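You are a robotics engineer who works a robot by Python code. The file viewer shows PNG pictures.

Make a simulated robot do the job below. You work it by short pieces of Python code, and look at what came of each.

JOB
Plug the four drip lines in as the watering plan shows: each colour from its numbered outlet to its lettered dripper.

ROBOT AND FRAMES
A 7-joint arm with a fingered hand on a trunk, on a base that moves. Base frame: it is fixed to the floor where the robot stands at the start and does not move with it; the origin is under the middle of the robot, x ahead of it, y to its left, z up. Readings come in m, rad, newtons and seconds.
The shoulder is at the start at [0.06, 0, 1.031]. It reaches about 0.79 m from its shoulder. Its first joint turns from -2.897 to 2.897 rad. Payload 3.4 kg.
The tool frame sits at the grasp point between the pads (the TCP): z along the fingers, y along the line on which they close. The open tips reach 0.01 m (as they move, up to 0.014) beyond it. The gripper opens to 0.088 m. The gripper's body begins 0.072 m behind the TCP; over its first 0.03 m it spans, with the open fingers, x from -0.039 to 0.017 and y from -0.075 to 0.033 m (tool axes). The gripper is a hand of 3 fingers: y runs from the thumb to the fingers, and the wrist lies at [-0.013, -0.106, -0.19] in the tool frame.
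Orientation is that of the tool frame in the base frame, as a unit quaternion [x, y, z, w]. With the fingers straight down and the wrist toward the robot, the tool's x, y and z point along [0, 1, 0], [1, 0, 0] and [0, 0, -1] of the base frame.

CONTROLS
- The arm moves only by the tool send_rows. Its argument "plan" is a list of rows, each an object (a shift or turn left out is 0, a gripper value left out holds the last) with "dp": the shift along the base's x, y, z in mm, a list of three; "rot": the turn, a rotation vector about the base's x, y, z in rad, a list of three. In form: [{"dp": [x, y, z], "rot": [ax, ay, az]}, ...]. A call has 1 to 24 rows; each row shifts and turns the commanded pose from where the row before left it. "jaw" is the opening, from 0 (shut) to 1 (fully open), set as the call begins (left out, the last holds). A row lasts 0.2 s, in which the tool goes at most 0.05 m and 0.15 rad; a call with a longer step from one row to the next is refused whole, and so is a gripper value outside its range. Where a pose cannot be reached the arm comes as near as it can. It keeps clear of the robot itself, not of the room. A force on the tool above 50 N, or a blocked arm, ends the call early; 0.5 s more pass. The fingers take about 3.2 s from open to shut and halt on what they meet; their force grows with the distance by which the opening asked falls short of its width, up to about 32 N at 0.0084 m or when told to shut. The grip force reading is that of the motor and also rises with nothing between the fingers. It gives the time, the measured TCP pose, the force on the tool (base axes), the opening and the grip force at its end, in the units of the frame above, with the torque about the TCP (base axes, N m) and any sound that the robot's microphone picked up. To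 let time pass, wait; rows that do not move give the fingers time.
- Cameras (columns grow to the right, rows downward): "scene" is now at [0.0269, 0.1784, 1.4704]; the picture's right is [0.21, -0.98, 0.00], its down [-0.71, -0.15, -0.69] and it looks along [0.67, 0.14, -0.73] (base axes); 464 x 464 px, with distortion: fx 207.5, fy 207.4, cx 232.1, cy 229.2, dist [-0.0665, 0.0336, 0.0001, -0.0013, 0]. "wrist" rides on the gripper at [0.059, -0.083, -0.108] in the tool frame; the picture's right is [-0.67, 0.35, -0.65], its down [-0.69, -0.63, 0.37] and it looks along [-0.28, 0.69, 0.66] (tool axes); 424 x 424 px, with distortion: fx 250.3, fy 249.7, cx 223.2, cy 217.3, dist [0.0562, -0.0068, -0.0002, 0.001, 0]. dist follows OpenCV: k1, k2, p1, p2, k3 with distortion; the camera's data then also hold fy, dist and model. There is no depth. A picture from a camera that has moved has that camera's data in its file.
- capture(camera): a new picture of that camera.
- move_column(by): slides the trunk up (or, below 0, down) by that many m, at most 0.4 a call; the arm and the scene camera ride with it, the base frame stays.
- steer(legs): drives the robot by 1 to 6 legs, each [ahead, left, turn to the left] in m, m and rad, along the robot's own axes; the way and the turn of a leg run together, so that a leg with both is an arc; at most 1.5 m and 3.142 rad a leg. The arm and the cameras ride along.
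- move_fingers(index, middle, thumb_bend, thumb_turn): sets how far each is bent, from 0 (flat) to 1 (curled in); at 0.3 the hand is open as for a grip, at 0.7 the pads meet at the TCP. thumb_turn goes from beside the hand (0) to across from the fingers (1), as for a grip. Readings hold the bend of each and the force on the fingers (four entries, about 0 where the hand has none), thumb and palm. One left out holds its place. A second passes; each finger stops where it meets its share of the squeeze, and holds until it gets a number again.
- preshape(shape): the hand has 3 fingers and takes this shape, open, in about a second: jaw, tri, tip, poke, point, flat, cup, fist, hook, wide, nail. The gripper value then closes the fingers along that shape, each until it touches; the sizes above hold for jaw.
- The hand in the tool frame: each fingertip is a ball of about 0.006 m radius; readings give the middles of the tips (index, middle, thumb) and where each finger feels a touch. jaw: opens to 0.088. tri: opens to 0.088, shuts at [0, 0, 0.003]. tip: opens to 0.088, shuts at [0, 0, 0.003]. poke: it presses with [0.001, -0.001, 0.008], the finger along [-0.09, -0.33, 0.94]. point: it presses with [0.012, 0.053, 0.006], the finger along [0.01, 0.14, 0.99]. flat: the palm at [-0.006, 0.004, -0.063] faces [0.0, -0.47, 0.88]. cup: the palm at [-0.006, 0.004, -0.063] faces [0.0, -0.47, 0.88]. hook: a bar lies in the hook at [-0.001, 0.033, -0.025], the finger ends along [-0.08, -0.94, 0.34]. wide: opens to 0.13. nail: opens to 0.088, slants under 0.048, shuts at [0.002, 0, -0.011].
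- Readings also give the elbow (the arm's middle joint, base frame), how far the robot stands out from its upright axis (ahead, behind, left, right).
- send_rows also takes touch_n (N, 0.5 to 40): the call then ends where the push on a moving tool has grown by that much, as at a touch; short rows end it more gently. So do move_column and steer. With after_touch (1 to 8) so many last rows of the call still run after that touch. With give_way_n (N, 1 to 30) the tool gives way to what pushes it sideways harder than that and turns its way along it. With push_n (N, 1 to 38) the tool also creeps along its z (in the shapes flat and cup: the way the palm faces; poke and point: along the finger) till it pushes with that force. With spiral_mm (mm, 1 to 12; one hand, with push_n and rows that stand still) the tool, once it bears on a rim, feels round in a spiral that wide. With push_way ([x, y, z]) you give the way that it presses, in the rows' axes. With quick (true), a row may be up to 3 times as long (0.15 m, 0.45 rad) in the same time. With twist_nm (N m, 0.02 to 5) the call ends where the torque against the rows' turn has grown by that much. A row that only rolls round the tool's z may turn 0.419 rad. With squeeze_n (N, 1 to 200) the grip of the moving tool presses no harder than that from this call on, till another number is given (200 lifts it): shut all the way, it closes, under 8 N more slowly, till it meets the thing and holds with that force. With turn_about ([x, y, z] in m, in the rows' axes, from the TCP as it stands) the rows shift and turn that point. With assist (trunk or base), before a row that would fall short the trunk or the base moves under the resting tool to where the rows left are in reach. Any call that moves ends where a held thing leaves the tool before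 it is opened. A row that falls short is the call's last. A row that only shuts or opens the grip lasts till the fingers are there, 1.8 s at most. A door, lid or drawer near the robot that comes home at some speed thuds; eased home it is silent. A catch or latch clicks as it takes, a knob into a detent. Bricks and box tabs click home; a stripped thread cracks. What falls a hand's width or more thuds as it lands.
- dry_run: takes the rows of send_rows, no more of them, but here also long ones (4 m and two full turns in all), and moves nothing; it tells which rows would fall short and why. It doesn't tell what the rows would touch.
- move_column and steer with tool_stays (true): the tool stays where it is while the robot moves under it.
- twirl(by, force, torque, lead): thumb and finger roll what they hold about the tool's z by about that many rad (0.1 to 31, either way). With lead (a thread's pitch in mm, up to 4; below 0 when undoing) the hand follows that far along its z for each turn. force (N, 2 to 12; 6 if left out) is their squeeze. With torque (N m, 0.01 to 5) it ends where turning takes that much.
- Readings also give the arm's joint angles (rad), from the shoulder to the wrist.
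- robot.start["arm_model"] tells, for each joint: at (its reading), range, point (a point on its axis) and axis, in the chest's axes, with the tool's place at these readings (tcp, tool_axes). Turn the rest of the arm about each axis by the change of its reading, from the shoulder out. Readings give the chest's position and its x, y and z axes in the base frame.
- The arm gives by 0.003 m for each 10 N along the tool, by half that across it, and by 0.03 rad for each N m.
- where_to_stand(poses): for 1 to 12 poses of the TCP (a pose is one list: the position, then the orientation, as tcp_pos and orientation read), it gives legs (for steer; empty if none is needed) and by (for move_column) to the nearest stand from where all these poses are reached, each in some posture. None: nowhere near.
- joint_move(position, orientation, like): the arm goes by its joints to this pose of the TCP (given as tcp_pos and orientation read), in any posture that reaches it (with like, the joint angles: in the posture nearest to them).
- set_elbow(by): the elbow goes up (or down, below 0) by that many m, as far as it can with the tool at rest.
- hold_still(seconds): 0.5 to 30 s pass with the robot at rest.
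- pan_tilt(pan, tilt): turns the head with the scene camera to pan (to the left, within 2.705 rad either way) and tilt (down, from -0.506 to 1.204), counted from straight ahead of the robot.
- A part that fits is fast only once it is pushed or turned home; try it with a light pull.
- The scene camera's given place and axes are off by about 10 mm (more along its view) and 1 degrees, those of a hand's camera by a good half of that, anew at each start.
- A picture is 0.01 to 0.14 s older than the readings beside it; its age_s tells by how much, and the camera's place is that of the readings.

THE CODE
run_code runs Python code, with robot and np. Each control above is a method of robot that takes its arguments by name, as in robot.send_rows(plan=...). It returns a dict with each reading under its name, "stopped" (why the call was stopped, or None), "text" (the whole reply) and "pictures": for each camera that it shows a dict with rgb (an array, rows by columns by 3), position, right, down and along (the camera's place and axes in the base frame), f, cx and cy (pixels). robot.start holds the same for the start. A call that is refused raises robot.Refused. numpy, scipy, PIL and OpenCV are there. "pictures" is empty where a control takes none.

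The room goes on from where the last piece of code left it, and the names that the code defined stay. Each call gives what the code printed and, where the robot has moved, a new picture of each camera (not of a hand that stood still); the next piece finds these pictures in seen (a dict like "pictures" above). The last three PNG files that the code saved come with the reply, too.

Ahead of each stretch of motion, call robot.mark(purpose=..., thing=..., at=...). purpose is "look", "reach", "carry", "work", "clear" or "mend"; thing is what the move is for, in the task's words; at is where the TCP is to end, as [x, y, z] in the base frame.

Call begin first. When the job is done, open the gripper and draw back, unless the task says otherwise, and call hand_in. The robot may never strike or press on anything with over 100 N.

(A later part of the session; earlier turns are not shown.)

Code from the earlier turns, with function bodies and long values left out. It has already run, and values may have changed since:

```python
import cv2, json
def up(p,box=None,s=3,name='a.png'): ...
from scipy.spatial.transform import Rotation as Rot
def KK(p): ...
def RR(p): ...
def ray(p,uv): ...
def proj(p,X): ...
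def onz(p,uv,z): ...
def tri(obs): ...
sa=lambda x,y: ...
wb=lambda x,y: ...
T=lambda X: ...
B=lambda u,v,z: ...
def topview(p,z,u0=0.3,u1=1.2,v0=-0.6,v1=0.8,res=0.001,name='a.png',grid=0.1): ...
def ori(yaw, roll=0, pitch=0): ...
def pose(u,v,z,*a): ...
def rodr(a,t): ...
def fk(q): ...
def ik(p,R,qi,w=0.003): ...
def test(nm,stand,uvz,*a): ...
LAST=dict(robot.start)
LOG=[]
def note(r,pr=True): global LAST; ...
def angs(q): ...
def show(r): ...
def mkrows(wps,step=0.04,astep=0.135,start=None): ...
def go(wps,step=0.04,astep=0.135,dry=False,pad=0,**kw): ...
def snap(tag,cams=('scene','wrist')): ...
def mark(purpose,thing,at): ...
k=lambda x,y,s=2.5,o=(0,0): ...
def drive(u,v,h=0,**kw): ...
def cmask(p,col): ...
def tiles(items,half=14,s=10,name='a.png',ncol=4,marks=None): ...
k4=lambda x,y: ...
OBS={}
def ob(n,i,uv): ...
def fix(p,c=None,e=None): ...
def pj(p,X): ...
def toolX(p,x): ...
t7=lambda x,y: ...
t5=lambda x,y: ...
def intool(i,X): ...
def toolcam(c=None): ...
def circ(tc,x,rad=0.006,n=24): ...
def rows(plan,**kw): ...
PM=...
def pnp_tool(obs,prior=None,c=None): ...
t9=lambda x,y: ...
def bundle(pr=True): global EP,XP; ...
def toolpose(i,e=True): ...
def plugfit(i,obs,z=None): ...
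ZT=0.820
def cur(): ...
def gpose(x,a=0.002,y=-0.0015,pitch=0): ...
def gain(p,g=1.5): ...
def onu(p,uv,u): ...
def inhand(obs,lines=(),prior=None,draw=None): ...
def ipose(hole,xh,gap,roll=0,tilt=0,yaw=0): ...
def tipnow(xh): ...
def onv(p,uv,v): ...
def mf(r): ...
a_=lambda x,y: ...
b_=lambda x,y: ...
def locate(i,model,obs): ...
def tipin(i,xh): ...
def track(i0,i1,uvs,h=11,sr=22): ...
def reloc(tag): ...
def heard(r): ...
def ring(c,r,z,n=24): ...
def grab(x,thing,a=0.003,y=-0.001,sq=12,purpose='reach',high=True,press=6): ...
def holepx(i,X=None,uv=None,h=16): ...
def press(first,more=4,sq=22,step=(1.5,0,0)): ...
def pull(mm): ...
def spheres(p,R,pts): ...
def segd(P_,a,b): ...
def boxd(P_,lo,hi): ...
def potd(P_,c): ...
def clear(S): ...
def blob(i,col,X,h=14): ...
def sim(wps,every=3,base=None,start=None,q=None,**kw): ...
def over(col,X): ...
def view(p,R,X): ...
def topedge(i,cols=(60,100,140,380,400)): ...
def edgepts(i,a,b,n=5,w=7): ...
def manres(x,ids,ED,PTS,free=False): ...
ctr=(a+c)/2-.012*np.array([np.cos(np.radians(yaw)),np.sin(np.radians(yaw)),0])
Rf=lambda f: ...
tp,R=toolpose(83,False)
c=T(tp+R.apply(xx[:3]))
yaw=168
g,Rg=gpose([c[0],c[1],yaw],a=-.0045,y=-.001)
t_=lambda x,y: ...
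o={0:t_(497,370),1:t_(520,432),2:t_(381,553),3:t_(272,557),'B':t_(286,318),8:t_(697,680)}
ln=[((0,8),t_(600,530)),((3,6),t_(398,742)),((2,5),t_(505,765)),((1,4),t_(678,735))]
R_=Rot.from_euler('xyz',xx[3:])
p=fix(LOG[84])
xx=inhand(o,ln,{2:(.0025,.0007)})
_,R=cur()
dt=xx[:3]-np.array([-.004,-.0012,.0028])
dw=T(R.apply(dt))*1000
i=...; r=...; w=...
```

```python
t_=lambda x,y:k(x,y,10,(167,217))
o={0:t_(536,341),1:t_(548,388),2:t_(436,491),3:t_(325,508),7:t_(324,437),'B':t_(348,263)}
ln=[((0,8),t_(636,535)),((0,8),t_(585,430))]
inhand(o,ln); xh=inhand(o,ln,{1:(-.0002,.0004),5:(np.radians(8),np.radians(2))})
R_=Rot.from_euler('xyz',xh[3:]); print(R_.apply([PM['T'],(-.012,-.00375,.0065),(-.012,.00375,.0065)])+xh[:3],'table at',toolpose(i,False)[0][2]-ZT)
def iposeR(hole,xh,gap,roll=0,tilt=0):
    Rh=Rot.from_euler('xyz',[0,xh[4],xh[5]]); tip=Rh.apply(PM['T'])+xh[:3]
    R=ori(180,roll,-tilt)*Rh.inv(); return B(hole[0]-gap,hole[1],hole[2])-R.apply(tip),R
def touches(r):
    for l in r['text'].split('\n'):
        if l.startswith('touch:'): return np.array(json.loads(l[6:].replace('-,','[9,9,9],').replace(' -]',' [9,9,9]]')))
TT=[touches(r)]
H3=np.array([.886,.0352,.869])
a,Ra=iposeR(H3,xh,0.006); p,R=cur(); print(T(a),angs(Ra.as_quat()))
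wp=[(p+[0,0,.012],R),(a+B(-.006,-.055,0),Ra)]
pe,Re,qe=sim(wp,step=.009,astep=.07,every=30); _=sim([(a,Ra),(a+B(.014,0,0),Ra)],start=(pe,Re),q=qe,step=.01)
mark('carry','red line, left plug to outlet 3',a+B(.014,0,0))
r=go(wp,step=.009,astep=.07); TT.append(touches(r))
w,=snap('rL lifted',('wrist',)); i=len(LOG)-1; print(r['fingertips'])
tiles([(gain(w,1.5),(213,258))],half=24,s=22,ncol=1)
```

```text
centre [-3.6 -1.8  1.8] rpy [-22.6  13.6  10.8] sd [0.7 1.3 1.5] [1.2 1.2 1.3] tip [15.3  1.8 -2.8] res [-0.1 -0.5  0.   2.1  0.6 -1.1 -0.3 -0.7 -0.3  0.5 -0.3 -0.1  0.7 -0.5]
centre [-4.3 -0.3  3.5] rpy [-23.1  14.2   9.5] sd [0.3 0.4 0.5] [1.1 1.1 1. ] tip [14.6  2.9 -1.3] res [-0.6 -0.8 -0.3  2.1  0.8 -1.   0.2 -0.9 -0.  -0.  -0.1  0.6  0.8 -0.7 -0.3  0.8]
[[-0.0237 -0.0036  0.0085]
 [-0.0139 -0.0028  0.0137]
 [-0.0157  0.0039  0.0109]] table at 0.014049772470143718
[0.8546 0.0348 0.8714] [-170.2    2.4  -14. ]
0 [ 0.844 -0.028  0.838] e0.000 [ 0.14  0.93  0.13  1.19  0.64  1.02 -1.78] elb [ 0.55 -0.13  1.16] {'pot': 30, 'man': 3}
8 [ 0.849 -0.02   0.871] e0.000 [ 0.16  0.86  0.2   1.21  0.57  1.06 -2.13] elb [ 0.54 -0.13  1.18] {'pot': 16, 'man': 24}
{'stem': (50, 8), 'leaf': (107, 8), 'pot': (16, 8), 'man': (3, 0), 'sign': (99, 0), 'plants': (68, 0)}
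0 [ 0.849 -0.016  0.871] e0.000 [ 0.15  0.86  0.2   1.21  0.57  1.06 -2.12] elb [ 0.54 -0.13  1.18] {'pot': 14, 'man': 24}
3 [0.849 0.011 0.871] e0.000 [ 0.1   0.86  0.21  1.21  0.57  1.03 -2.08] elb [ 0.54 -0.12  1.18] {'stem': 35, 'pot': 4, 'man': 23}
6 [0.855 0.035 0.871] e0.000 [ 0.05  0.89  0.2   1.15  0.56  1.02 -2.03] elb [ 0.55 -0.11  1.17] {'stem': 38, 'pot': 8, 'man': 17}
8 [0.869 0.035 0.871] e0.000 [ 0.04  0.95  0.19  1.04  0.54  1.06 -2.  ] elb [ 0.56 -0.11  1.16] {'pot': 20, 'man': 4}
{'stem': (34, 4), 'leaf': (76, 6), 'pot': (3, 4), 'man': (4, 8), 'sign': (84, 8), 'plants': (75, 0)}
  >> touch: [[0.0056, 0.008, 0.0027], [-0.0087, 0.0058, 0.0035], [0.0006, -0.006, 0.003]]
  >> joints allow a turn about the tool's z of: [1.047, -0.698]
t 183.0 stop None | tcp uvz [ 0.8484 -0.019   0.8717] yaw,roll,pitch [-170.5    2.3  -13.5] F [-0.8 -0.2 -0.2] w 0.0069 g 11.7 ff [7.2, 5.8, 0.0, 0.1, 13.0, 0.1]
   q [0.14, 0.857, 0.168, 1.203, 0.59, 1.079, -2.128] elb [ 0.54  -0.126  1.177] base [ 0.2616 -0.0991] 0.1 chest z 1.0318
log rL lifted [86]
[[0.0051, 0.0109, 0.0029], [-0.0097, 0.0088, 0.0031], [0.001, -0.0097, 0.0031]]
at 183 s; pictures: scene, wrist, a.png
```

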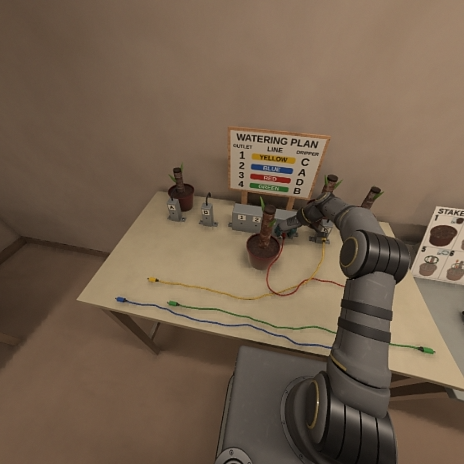

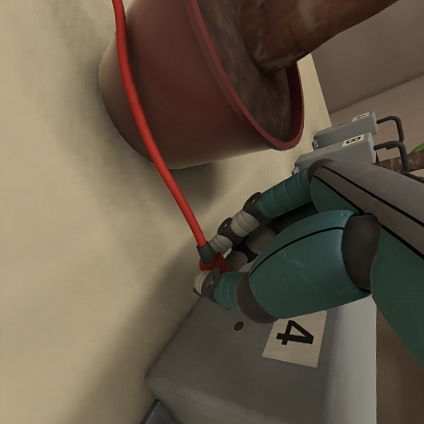

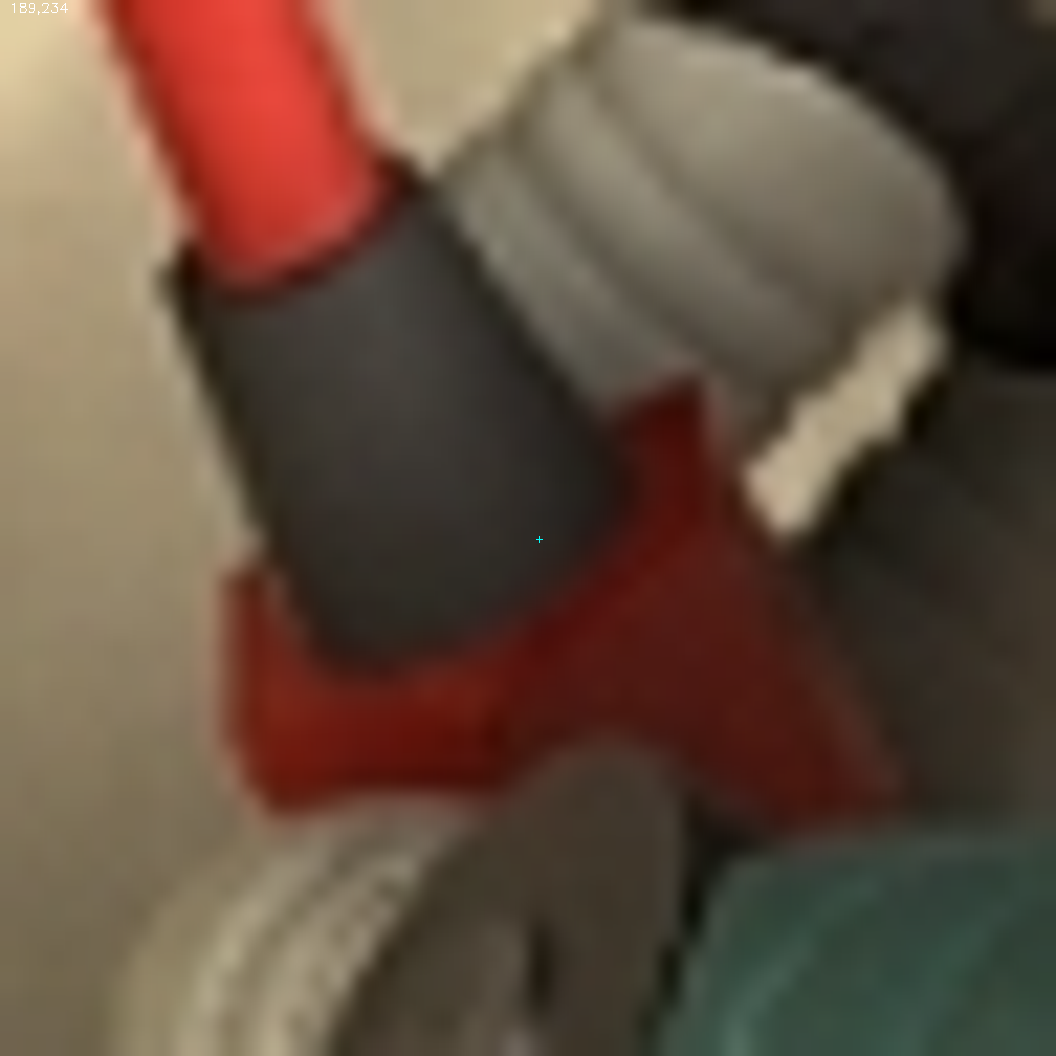

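```python
t_=lambda x,y:k(x,y,22,(189,234))
o={0:t_(702,362),1:t_(716,480),2:t_(497,700),3:t_(224,732),7:t_(222,572),'B':t_(284,212)}
ln=[((0,8),t_(912,790)),((0,8),t_(770,510))]
inhand(o,ln); x2=inhand(o,ln,{1:(-.0002,.0003),5:(np.radians(8.5),np.radians(1.5))}); xh=(xh+x2)/2
def tipinR(i,xh):
    p,R=toolpose(i,False); Rh=Rot.from_euler('xyz',xh[3:]); return p+R.apply(Rh.apply(PM['T'])+xh[:3])
p=fix(LOG[86]); ob('h4',86,holepx(86,B(.886,-.0255,.869),h=12)); print(T(onu(p,OBS['h4'][86],.886)),[T(onz(p,c,.8212)) for c in edgepts(86,(152,364),(192,308),2)])
POT=np.array([.756,.058])
a,Ra=iposeR(H3,xh,0.004)
r=go([(a+B(-.002,-.035,0),Ra),(a,Ra)],step=.009,astep=.07); TT.append(touches(r))
w,=snap('at 3 rev',('wrist',)); i=len(LOG)-1; print(T(cur()[0]),T(a),T(tipinR(i,xh)),T(np.array(r['wrist_torque'])))
up(gain(w,1.4),(100,200,424,424),4,'b.png'); tiles([(gain(LOG[j],1.5),(213,258)) for j in (86,i)],half=24,s=12,ncol=2)
```

```text
centre [-3.7 -0.8  2.8] rpy [-22.8  15.6   8.8] sd [0.7 1.3 1.5] [1.2 1.2 1.4] tip [15.2  2.2 -2.5] res [-1.1 -0.4  0.8  1.7 -0.6 -0.6  0.8 -0.2  0.1  0.4 -0.1 -0.9  0.3 -0.2]
centre [-4.  -0.2  3.4] rpy [-23.   15.7   8.5] sd [0.3 0.3 0.4] [1.1 1.1 0.9] tip [14.9  2.6 -1.9] res [-1.3 -0.4  0.6  1.7 -0.6 -0.6  0.9 -0.3  0.2  0.3 -0.  -0.6  0.3 -0.3 -0.1 -0. ]
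hole px 86 [238.1493 325.8507] pred [239.8289 323.7608] area 67
[ 0.886  -0.027   0.8686] [array([ 0.8858, -0.0586,  0.8212]), array([ 0.8863, -0.016 ,  0.8212])]
  >> touch: [[0.0059, 0.006, 0.0018], [-0.0097, 0.006, 0.0044], [-0.0001, -0.0071, 0.0024]]
  >> joints allow a turn about the tool's z of: [1.047, -0.698]
t 185.1 stop None | tcp uvz [0.8564 0.0367 0.8712] yaw,roll,pitch [-170.4    2.3  -15. ] F [-0.4 -0.8  0.3] w 0.007 g 12.1 ff [6.2, 6.2, 0.0, 0.0, 12.7, 0.0]
   q [0.044, 0.88, 0.188, 1.171, 0.583, 1.0, -2.051] elb [ 0.544 -0.106  1.172] base [ 0.2616 -0.0991] 0.1 chest z 1.0317
log at 3 rev [87]
[0.8563 0.0349 0.8709] [0.8568 0.0348 0.8713] [0.8815 0.0353 0.8688] [0.   0.   0.02]
at 185 s; pictures: scene, wrist, b.png, a.png
```

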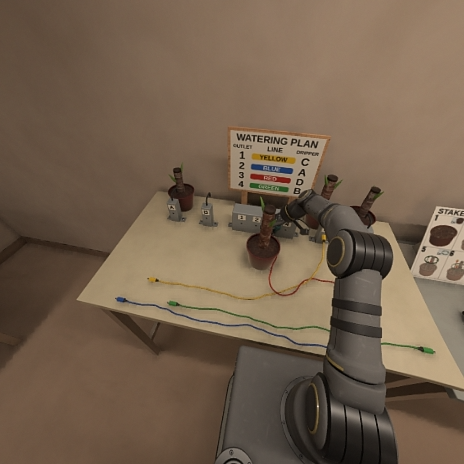

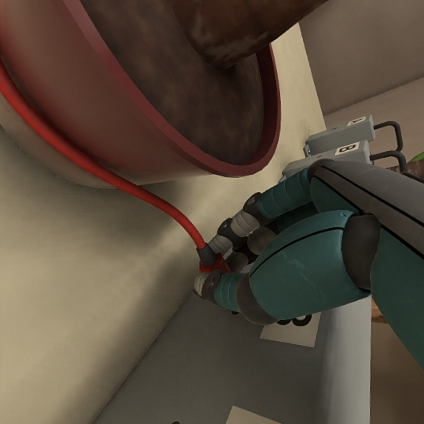

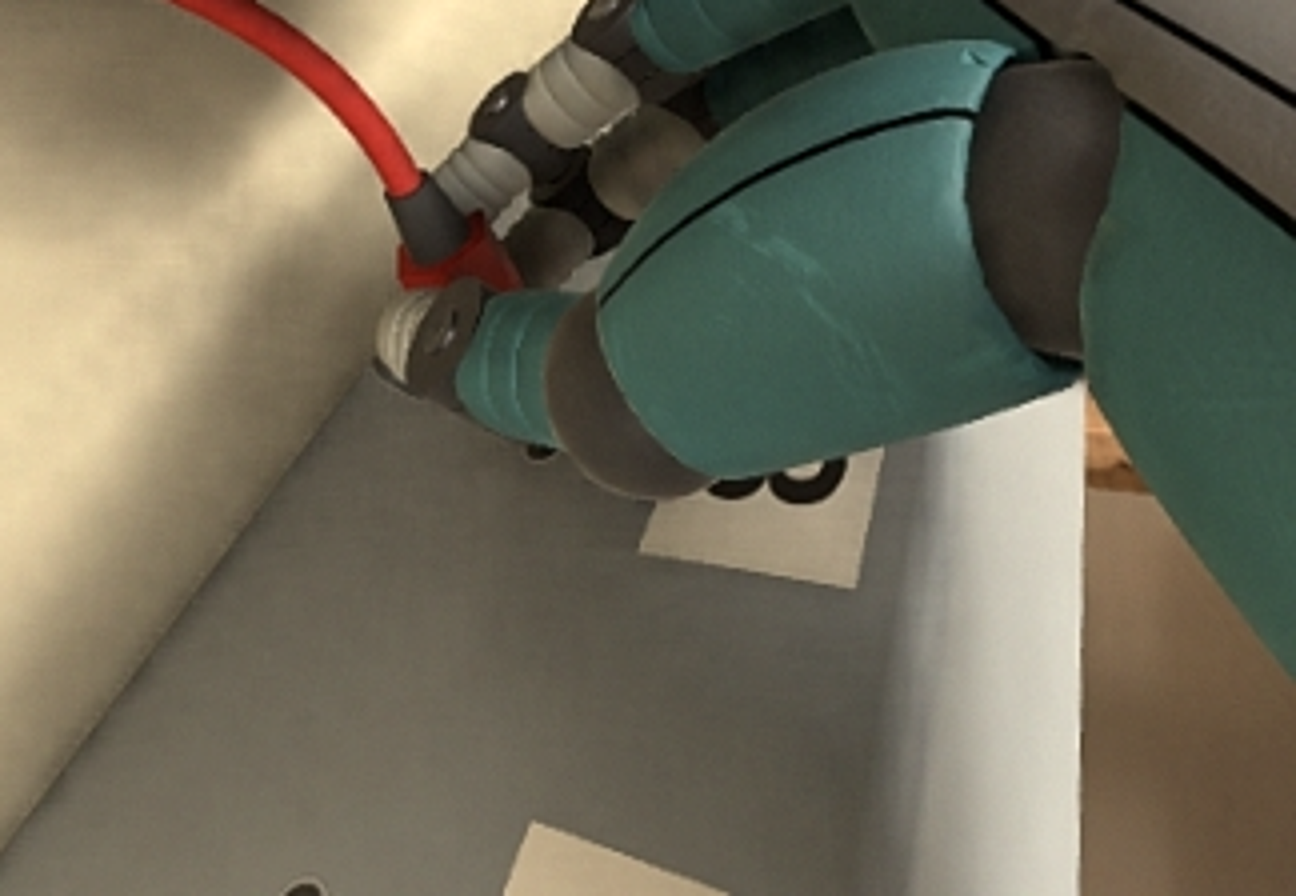

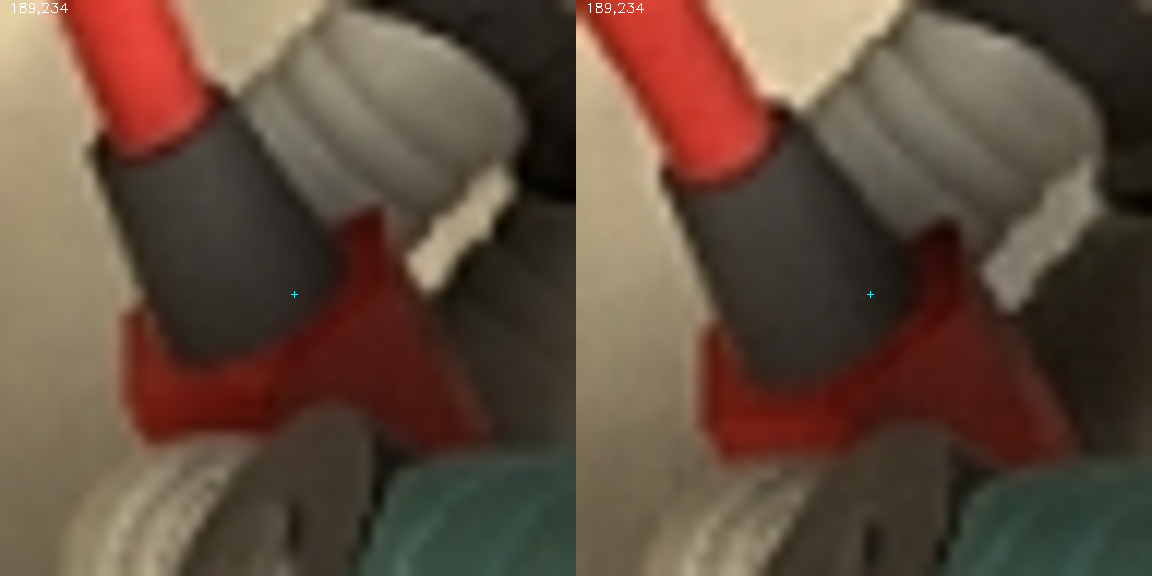

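```python
t_=lambda x,y:k(x-576,y,12,(189,234))
o={0:t_(958,212),1:t_(968,278),2:t_(849,399),3:t_(699,417),7:t_(697,329),'B':t_(727,135)}
ln=[((0,8),t_(1082,450)),((0,8),t_(998,298))]
inhand(o,ln); xh=inhand(o,ln,{1:(-.0008,.0003),5:(np.radians(6),np.radians(1.5))}); print(LAST['fingertips'])
def corner(i,uv,w=3):
    g=np.asarray(LOG[i]['rgb']).astype(np.float32).mean(2); return cv2.cornerSubPix(g,np.array([[uv]],np.float32),(w,w),(-1,-1),(3,30,.01))[0,0]
p=fix(LOG[86]); h=T(onu(p,OBS['h4'][86],.886)); LB={n:T(onu(p,corner(86,c),.886))-h for n,c in (('br',(263,356)),('tr',(318,366)))}; print(LB)
p=fix(LOG[87]); t_=lambda x,y:k(x,y,4,(100,200))
e1=T(onu(p,corner(87,t_(638,552)),.886))-LB['br']; e2=T(onu(p,corner(87,t_(857,588)),.886))-LB['tr']; e3=T(onu(p,corner(87,t_(532,822)),.886))-LB['br']*[1,-1,1]+[0,.0607,0]
print(e1,e2,e3,'hole edge',T(onu(p,t_(537,461),.886)),[T(onz(p,c,.8212)) for c in edgepts(87,(102,410),(185,300),2)])
tp=T(tipinR(87,xh)); print(tp)
```

```text
centre [-4.3 -1.   3. ] rpy [-22.8  15.2   7.8] sd [0.7 1.2 1.5] [1.2 1.2 1.3] tip [14.7  1.6 -2.2] res [-1.2 -0.6  0.5  1.5 -0.7 -0.4  0.9  0.   0.1  0.5  0.1 -0.9 -0.   0.3]
centre [-4.3 -0.8  3.2] rpy [-23.   15.7   7. ] sd [0.3 0.3 0.4] [1.1 1.1 0.9] tip [14.7  1.5 -2.2] res [-1.4 -0.8  0.5  1.6 -0.6 -0.2  1.   0.1 -0.   0.3  0.  -0.7  0.1  0.3  0.   0.7]
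[[0.0043, 0.0099, 0.0026], [-0.0097, 0.009, 0.0039], [-0.0006, -0.0105, 0.0031]]
{'br': array([ 0.    , -0.0148,  0.0212]), 'tr': array([-0.    , -0.015 ,  0.0472])}
[0.886  0.0335 0.8689] [0.886  0.0335 0.869 ] [0.886  0.0343 0.869 ] hole edge [0.886  0.0301 0.8693] [array([ 0.8863, -0.0317,  0.8212]), array([0.8864, 0.0392, 0.8212])]
[0.8816 0.0355 0.8688]
at 185 s; pictures: none, as the robot has not moved
```

```python
mark('work','red line, plug into outlet 3',a+B(.012,0,0))
r=rows([(1.5,-1.8,.2)]+[(1.5,0,0)]*8,touch_n=4); print(T(np.array(r['wrist_torque'])))
def rel3(tag,c0,nom):
    w,=snap(tag,('wrist',)); i=len(LOG)-1; p=fix(w); es=[]
    for n in ('br','tr'):
        c=pj(p,B(*(nom+LB[n])))[0]; c2=corner(i,corner(i,c,7)); es.append(T(onu(p,c2,.886))-LB[n])
    e=[pj(p,B(.886,nom[1]+dv,.8212))[0] for dv in (-.03,-.01)]
    print('hole',es,'foot',[T(onz(p,c,.8212))[0].round(4) for c in edgepts(i,e[0],e[1],2)],'tip',T(tipinR(i,xh))); return i
i=rel3('3 touch',None,np.array([.886,.0337,.869]))
tiles([(gain(LOG[j],1.5),(225,280)) for j in (87,i)],half=50,s=6,ncol=2)
```

```text
>> touch: [[0.0044, 0.0077, 0.002], [-0.0085, 0.0053, 0.0032], [0.0001, -0.007, 0.0031]]
  >> stopped in row 7: the force on the tool changed by as much as was asked; the commanded pose now lies on the row's line, as far along as the tool got
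t 187.3 stop stopped in row 7: the force on the tool changed by as much as was asked; the commanded pose now lies on the row's line, as far along as the tool got | tcp uvz [0.8622 0.0344 0.8705] yaw,roll,pitch [-170.3    2.4  -15. ] F [-1.7 -0.3 -0.7] w 0.0077 g 11.9 ff [5.7, 6.6, 0.0, 0.0, 12.4, 0.0]
   q [0.042, 0.908, 0.185, 1.122, 0.576, 1.021, -2.042] elb [ 0.551 -0.106  1.167] base [ 0.2616 -0.0991] 0.1 chest z 1.0318
[-0.0041 -0.0091  0.01  ]
log 3 touch [88]
hole [array([0.886 , 0.0347, 0.8681]), array([0.886 , 0.0345, 0.8683])] foot [np.float64(0.8858), np.float64(0.8855)] tip [0.8871 0.0338 0.8684]
at 187 s; pictures: scene, wrist, a.png
```

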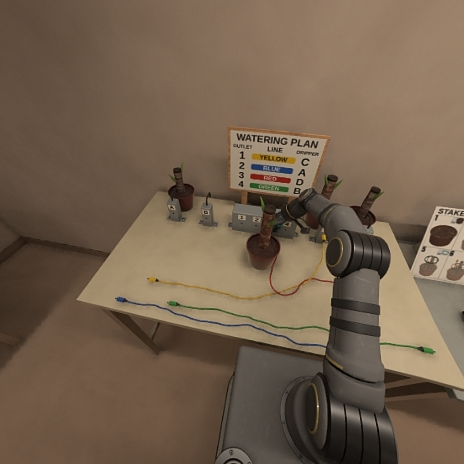

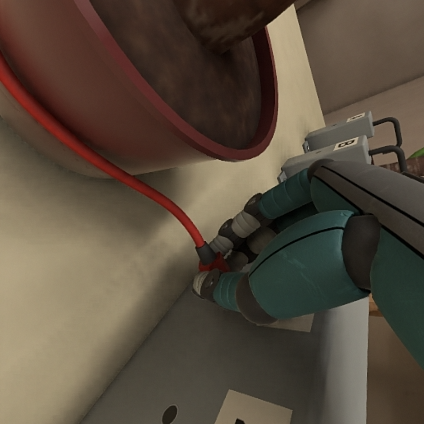

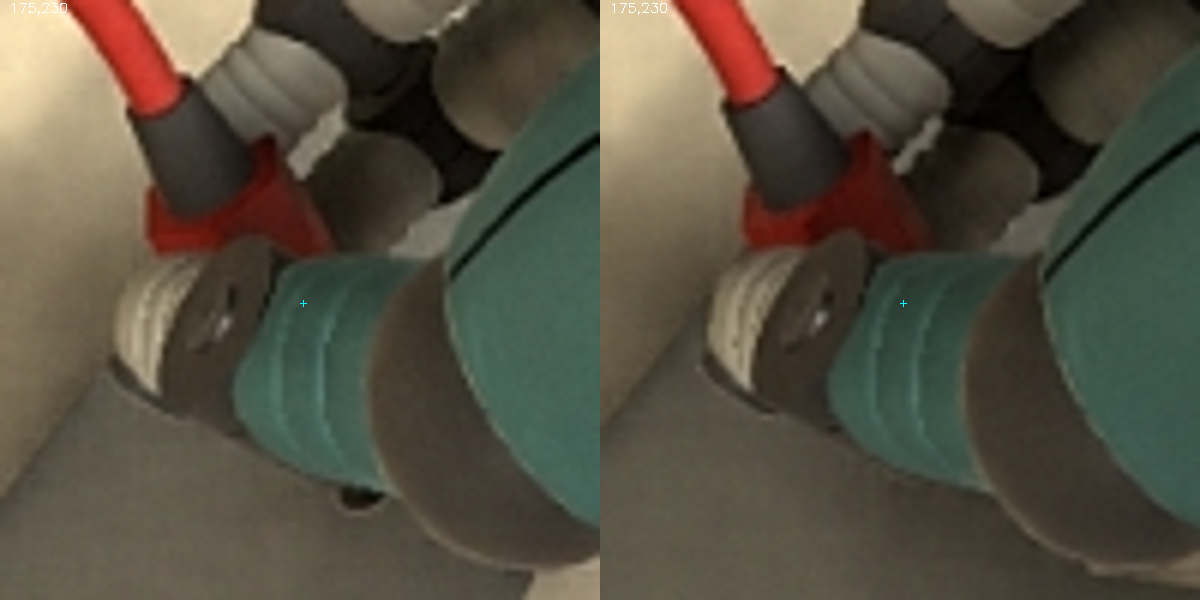

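```python
r=rows([(1,.3,0),(1.5,.2,0),(1.5,0,0),(1.5,0,0),(1,0,0),(0,0,0),(0,0,0),(0,0,0)],jaw=0,squeeze_n=18); print(mf(r),T(np.array(r['wrist_torque'])),r['fingertips'])
i=rel3('3 push',None,np.array([.886,.034,.8687]))
tiles([(gain(LOG[j],1.5),(213,258)) for j in (87,88,i)],half=24,s=10,ncol=3)
```

```text
>> mean force: [-8.28, -5.23, -1.52]
  >> touch: [[0.0062, 0.0067, 0.0029], [-0.0087, 0.0053, 0.0031], [0.0007, -0.0067, 0.0028]]
t 189.1 stop None | tcp uvz [0.8663 0.0365 0.8717] yaw,roll,pitch [-170.2    2.4  -14.8] F [-9.4 -1.3 -1.2] w 0.0064 g 18.2 ff [10.3, 8.1, 0.0, 0.1, 19.6, 0.1]
   q [0.035, 0.929, 0.182, 1.082, 0.569, 1.042, -2.026] elb [ 0.549 -0.104  1.161] base [ 0.2615 -0.099 ] 0.1 chest z 1.0313
[-9.7033 -1.3254 -1.52  ] [0.0116 0.0496 0.02  ] [[0.0043, 0.0099, 0.0026], [-0.0097, 0.0085, 0.004], [0.0017, -0.0103, 0.0039]]
log 3 push [89]
hole [array([0.886 , 0.034 , 0.8706]), array([0.886 , 0.0339, 0.8703])] foot [np.float64(0.8881), np.float64(0.8854)] tip [0.8916 0.0356 0.8709]
at 189 s; pictures: scene, wrist, a.png
```

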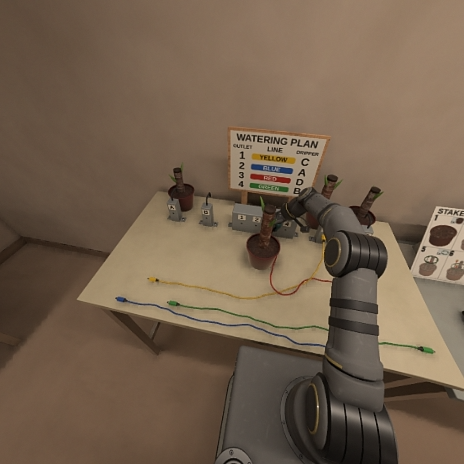

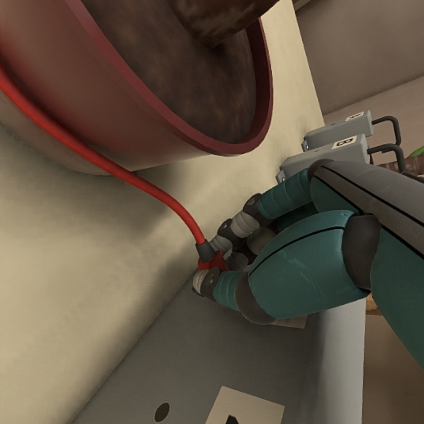

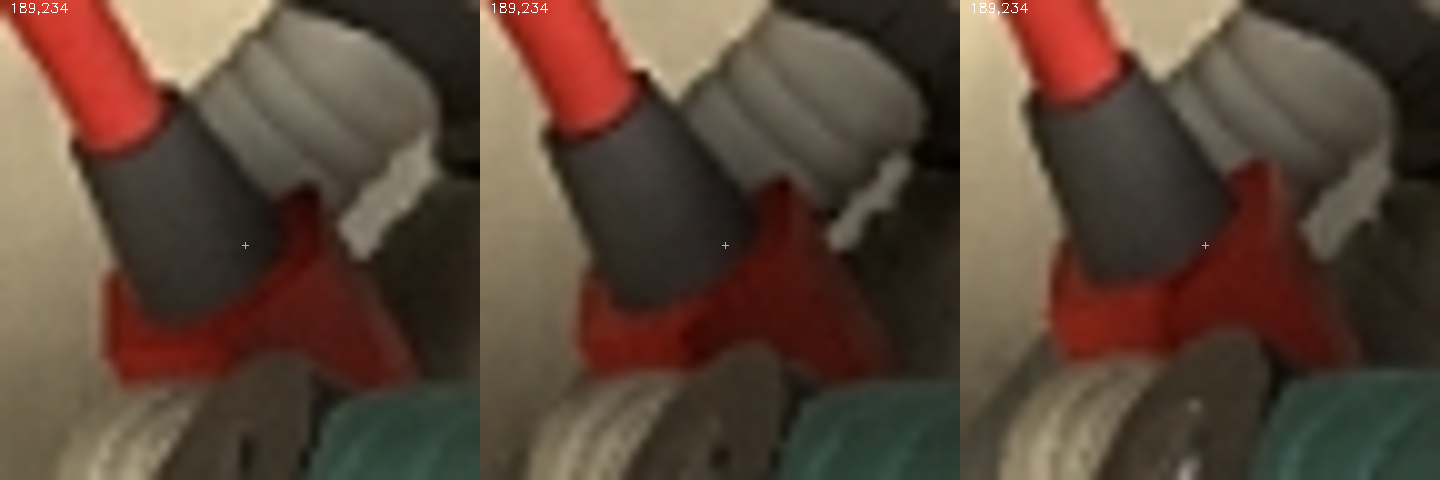

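```python
MM={'h4':B(.886,-.0257,.869)}
for n,v in (('3',.035),('4',-.0257)):
    for c,dv,dz in (('br',-.015,.0212),('tr',-.015,.0472),('bl',.015,.0212),('tl',.015,.0472)): MM[n+c]=B(.886,v+dv,.869+dz)
for j,dx in ((87,0),(88,1.1),(89,2.3)):
    p=fix(LOG[j]); o={n:corner(j,corner(j,pj(p,MM[n])[0],7)) for n in (['3tr','3br','4bl'] if j==87 else ['3tr','4bl','4tl'])}
    if j>87: o['h4']=holepx(j,MM['h4'],h=14)
    d=locate(j,MM,o); print(j,T(tipinR(j,xh)-d)-[dx/1000,0,0])
dep=(T(tipinR(89,xh)-d)[0]-.0023-.886)*1000
if dep>1.5:
    r=press([(1.5,-.5,-.4),(1.5,0,0),(1.5,0,0),(1.5,0,0)],more=3)
```

```text
shift [ 0.001  -0.0006 -0.0006] res [-0.4 -0.4  0.3  0.   0.1  0.4]
87 [0.8806 0.0361 0.8695]
hole px 88 [169.2135 414.6771] pred [171.5438 414.8758] area 192
shift [-0.0003 -0.0003 -0.0007] res [ 0.1 -0.7 -0.   0.4 -0.3  0.1  0.4  0.1]
88 [0.8863 0.0342 0.8691]
hole px 89 [161.6263 411.9789] pred [158.8981 410.6958] area 190
shift [0.0014 0.0004 0.0005] res [ 0.1 -0.8 -0.   0.5 -0.4  0.1  0.4  0.2]
89 [0.8879 0.0352 0.8704]
  >> touch: [[0.0021, 0.007, 0.0021], [-0.0082, 0.0049, 0.0042], [0.001, -0.0067, 0.0014]]
  >> heard: snap
t 190.3 stop None | tcp uvz [0.87   0.0368 0.8719] yaw,roll,pitch [-170.2    2.3  -14.8] F [-13.7   0.2  -0.4] w 0.0067 g 21.8 ff [13.0, 10.7, 0.0, 0.0, 23.6, 0.0]
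   q [0.031, 0.96, 0.18, 1.03, 0.562, 1.063, -2.016] elb [ 0.556 -0.101  1.154] base [ 0.2615 -0.099 ] 0.1 chest z 1.0315
   total 6.0 M [-0.01  0.04  0.05] [[0.0021, 0.0098, 0.002], [-0.0082, 0.0078, 0.0039], [0.0027, -0.0099, 0.0023]] [0.8702 0.0326 0.8721]
log pressed [90]
at 190 s; pictures: scene, wrist, b.png
```

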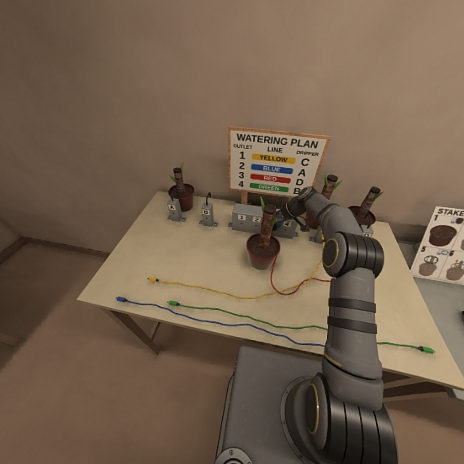

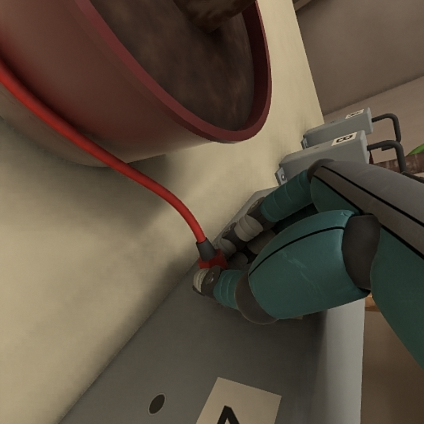

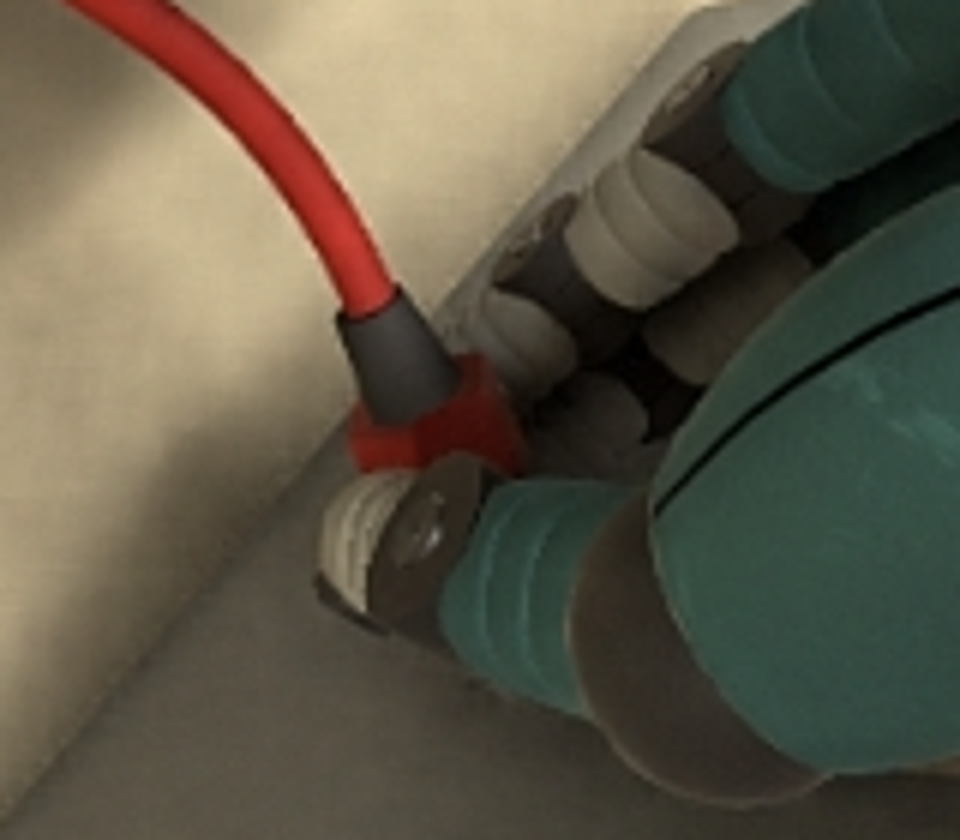

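```python
f=pull(8.5)
if f>2.5:
    mark('clear','red plug in outlet 3',B(.84,-.06,.90))
    r=rows([(f/2.5,0,0),(0,0,0),(0,0,0),(0,0,0)],jaw=0.34)
    p,R=cur(); wp=[(p+B(-.004,0,.024),R),(B(.858,-.015,.902),ori(184,0,-10)),(B(.835,-.075,.903),ori(170,0,-4))]
    _=sim(wp,step=.014,every=2)
    r=go(wp,step=0.014)
    s,w=snap('3 look')
    up(gain(w,1.3),(100,60,380,300),4,'b.png'); up(s,(100,150,464,400),3.5,'a.png')
```

```text
>> touch: [[0.0013, 0.0075, 0.0023], [-0.0103, 0.0063, 0.0037], [-0.0018, -0.0071, 0.0018]]
t 191.7 stop None | tcp uvz [0.8668 0.0341 0.8725] yaw,roll,pitch [-170.4    2.4  -15. ] F [-1.6  0.1  0.5] w 0.0064 g 21.7 ff [13.4, 10.6, 0.0, 0.1, 24.5, 0.0]
   q [0.04, 0.929, 0.185, 1.084, 0.569, 1.035, -2.03] elb [ 0.552 -0.107  1.16 ] base [ 0.2617 -0.0991] 0.1 chest z 1.0306
  >> touch: [[0.0015, 0.0073, 0.0019], [-0.0104, 0.0053, 0.0032], [-0.003, -0.0074, 0.0026]]
t 192.3 stop None | tcp uvz [0.8665 0.0337 0.8699] yaw,roll,pitch [-170.5    2.4  -15.1] F [ 1.8 -0.1 -1.6] w 0.0064 g 21.8 ff [13.2, 10.4, 0.0, 0.0, 24.0, 0.0]
   q [0.042, 0.922, 0.187, 1.098, 0.571, 1.028, -2.033] elb [ 0.548 -0.106  1.161] base [ 0.2616 -0.0991] 0.1 chest z 1.0306
   pull [ 1.8 -0.1 -1.6] [0.8665 0.0314 0.8709]
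at 192 s; pictures: scene, wrist
```

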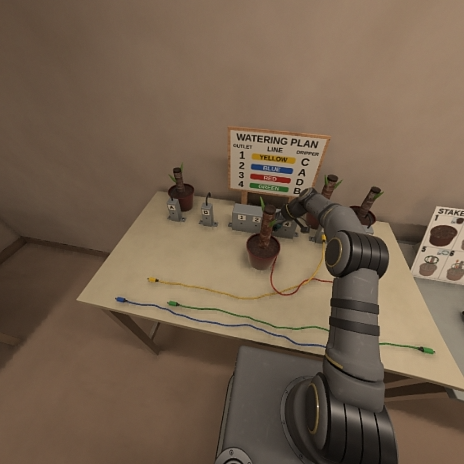

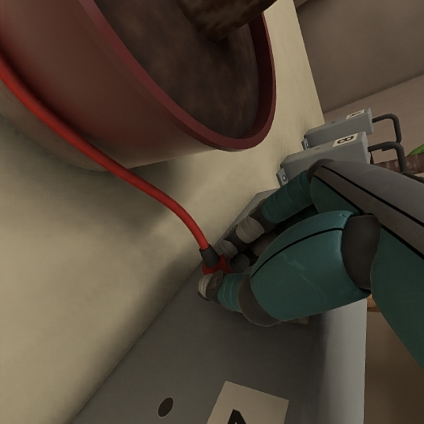

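```python
r=rows([(-2,0,0)]); f=T(np.array(r['contact_force']))[0]
if f>2.5:
    mark('clear','red plug in outlet 3',B(.84,-.06,.90))
    r=rows([(f/2.5,0,0),(0,0,0),(0,0,0),(0,0,0)],jaw=0.34)
    p,R=cur(); wp=[(p+B(-.003,0,.024),R),(B(.858,-.015,.902),ori(184,0,-10)),(B(.835,-.075,.903),ori(170,0,-4))]
    _=sim(wp,step=.014,every=2)
    r=go(wp,step=0.014)
    s,w=snap('3 look')
    up(gain(w,1.3),(100,60,380,300),4,'b.png'); up(s,(100,150,464,400),3.5,'a.png')
```

```text
>> touch: [[0.0001, 0.0077, 0.0014], [-0.0094, 0.006, 0.0034], [-0.0042, -0.0072, 0.0022]]
t 192.9 stop None | tcp uvz [0.865  0.0341 0.8712] yaw,roll,pitch [-170.6    2.4  -15. ] F [ 6.5 -0.1 -0.9] w 0.0064 g 22.1 ff [12.0, 10.7, 0.0, 0.0, 23.8, 0.0]
   q [0.045, 0.913, 0.188, 1.112, 0.572, 1.023, -2.039] elb [ 0.549 -0.107  1.165] base [ 0.2616 -0.0991] 0.1 chest z 1.0315
  >> mean force: [0.21, -0.24, -0.11]
t 194.3 stop None | tcp uvz [0.8659 0.0342 0.8723] yaw,roll,pitch [-170.4    2.3  -15. ] F [ 0.9 -0.5  0.3] w 0.0307 g 0.0 ff [0.1, 0.0, 0.1, 0.0, 0.0, 0.0]
   q [0.042, 0.92, 0.187, 1.096, 0.569, 1.031, -2.033] elb [ 0.552 -0.103  1.163] base [ 0.2615 -0.099 ] 0.1 chest z 1.0324
0 [0.864 0.033 0.878] e0.000 [ 0.05  0.9   0.19  1.12  0.57  1.03 -2.03] elb [ 0.55 -0.11  1.17] {'pot': 19, 'man': 8}
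2 [0.861 0.023 0.899] e0.000 [ 0.06  0.86  0.18  1.11  0.57  1.09 -1.98] elb [ 0.54 -0.11  1.18] {'pot': 25, 'man': 11}
4 [ 0.859 -0.004  0.902] e0.000 [ 0.11  0.87  0.17  1.1   0.59  1.14 -1.97] elb [ 0.54 -0.12  1.18] {'pot': 33, 'man': 12}
6 [ 0.855 -0.031  0.902] e0.000 [ 0.15  0.85  0.15  1.13  0.6   1.15 -1.93] elb [ 0.54 -0.13  1.18] {'man': 16}
8 [ 0.845 -0.057  0.903] e0.000 [ 0.19  0.8   0.12  1.21  0.63  1.14 -1.88] elb [ 0.53 -0.14  1.19] {'man': 22}
10 [ 0.835 -0.075  0.903] e0.000 [ 0.22  0.76  0.11  1.27  0.64  1.12 -1.85] elb [ 0.52 -0.14  1.2 ] {'man': 28}
{'stem': (47, 1), 'leaf': (79, 0), 'pot': (19, 0), 'man': (8, 0), 'sign': (91, 0), 'plants': (61, 5)}
  >> joints allow a turn about the tool's z of: [3.665, -0.698]
t 197.0 stop None | tcp uvz [ 0.8366 -0.0726  0.9034] yaw,roll,pitch [170.1  -0.1  -4.3] F [-0.4 -1.  -0.4] w 0.031 g 0.0 ff [0.0, 0.0, 0.0, 0.0, 0.1, 0.0]
   q [0.232, 0.761, 0.127, 1.262, 0.63, 1.119, -1.845] elb [ 0.525 -0.145  1.198] base [ 0.2616 -0.0991] 0.1 chest z 1.0323
log 3 look [91, 92]
at 197 s; pictures: scene, wrist, b.png, a.png
```

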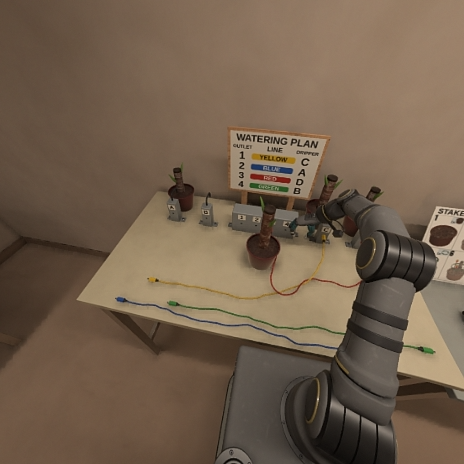

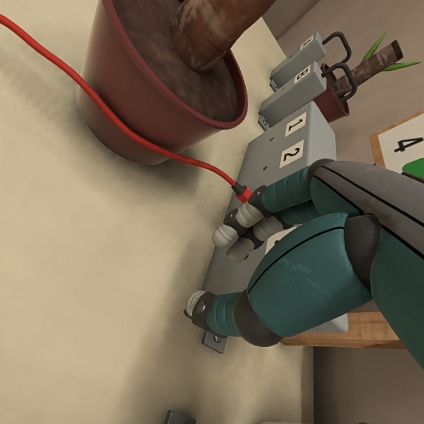

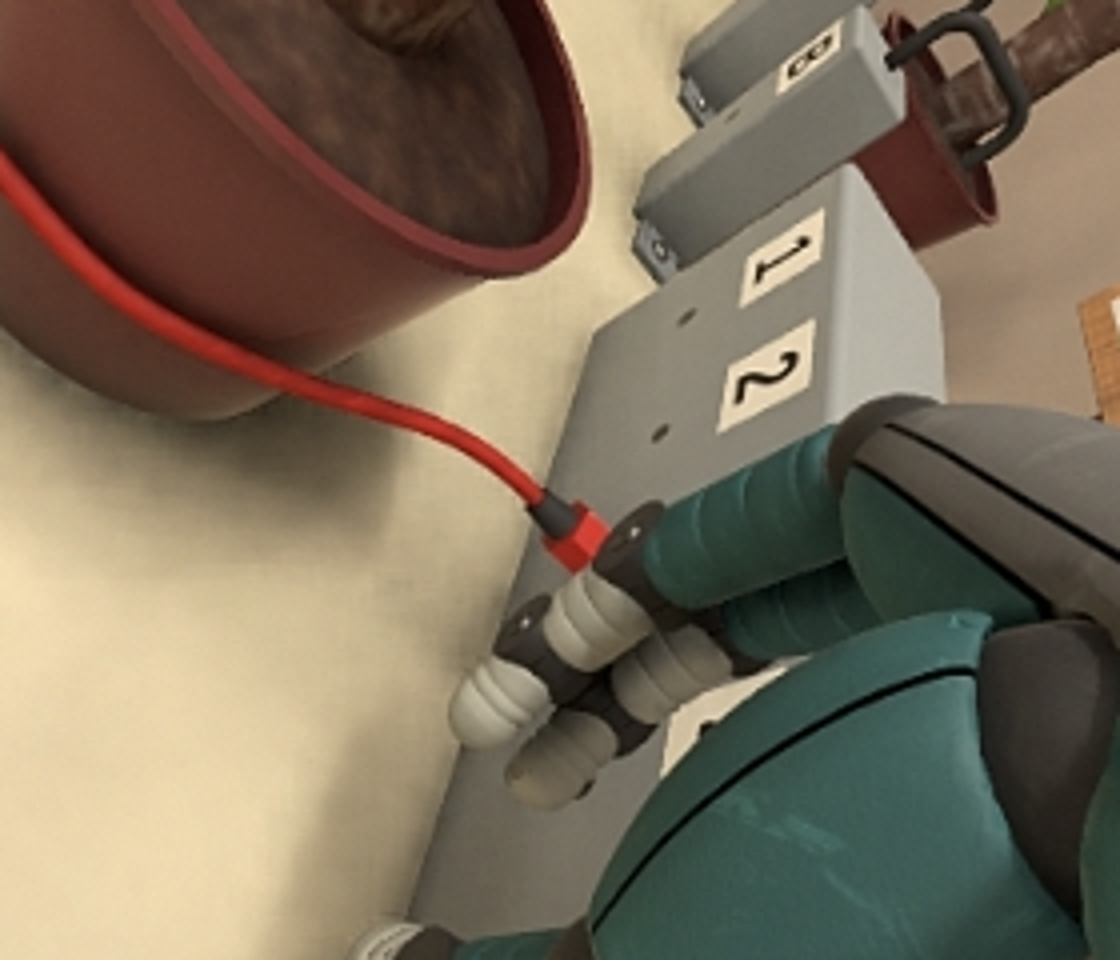

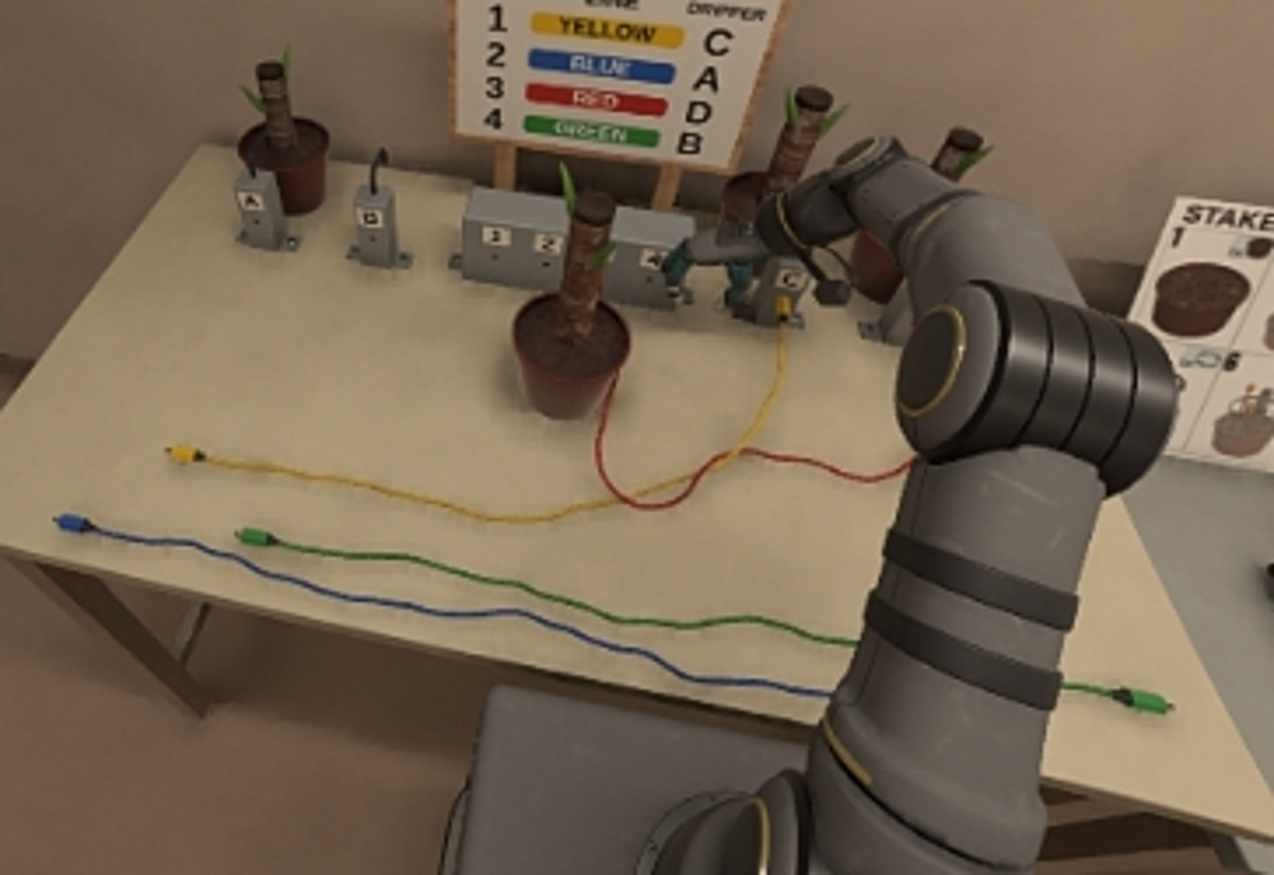

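```python
p=fix(LOG[92]); print('red boot end',T(onv(p,k(537,502,4,(100,60)),.035)),'h2',T(onv(p,k(660,433,4,(100,60)),.0955)))
p=fix(LOG[52]); a,b=T(onz(p,(52,78),.8265)),T(onz(p,(107,129),.8265)); print(a,b,np.degrees(np.arctan2(*(a-b)[1::-1])))
wp=[(B(.72,-.20,.905),ori(140)),(B(.535,-.438,.868),ori(91))]
r=go(wp,dry=True); _=sim(wp,every=5)
if 'every row' in r['text']:
    mark('reach','green line, right plug',B(.535,-.438,.83))
    r=go(wp)
    i=over('g',B(.535,-.4425,.8265))
```

```text
red boot end [0.8551 0.035  0.8667] h2 [0.8875 0.0955 0.8687]
[ 0.5347 -0.4614  0.8265] [ 0.533  -0.4209  0.8265] -87.62389102425963
13 every row is in reach
fingertips at the last pose, as now bent (base frame): [[0.683, -0.162, 0.864], [0.689, -0.174, 0.864], [0.647, -0.185, 0.865]]
0 [ 0.822 -0.089  0.904] e0.000 [ 0.26  0.69  0.11  1.38  0.66  1.08 -1.86] elb [ 0.51 -0.15  1.21] {'man': 39}
5 [ 0.69  -0.236  0.904] e0.000 [ 0.56  0.29 -0.07  2.    0.87  0.92 -1.94] elb [ 0.41 -0.16  1.27] {}
10 [ 0.569 -0.39   0.879] e0.000 [ 0.87  0.31 -0.31  2.08  1.01  0.89 -2.06] elb [ 0.39 -0.2   1.27] {}
12 [ 0.535 -0.438  0.868] e0.000 [ 0.96  0.4  -0.36  2.02  1.08  0.89 -2.07] elb [ 0.39 -0.22  1.26] {}
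{'stem': (103, 0), 'leaf': (134, 0), 'pot': (70, 0), 'man': (39, 0), 'sign': (128, 0), 'plants': (93, 0)}
  >> joints allow a turn about the tool's z of: [1.047, -2.618]
t 200.8 stop None | tcp uvz [ 0.5322 -0.4373  0.8668] yaw,roll,pitch [91.2  0.4  0.3] F [-0.   0.4  0. ] w 0.031 g 0.0 ff [0.1, 0.0, 0.0, 0.1, 0.1, 0.0]
   q [0.998, 0.396, -0.314, 2.009, 1.042, 0.883, -2.044] elb [ 0.384 -0.219  1.258] base [ 0.2616 -0.0991] 0.1 chest z 1.0308
log over g [93, 94]
[ 0.533  -0.4398  0.8664]
at 201 s; pictures: scene, wrist, a.png
```

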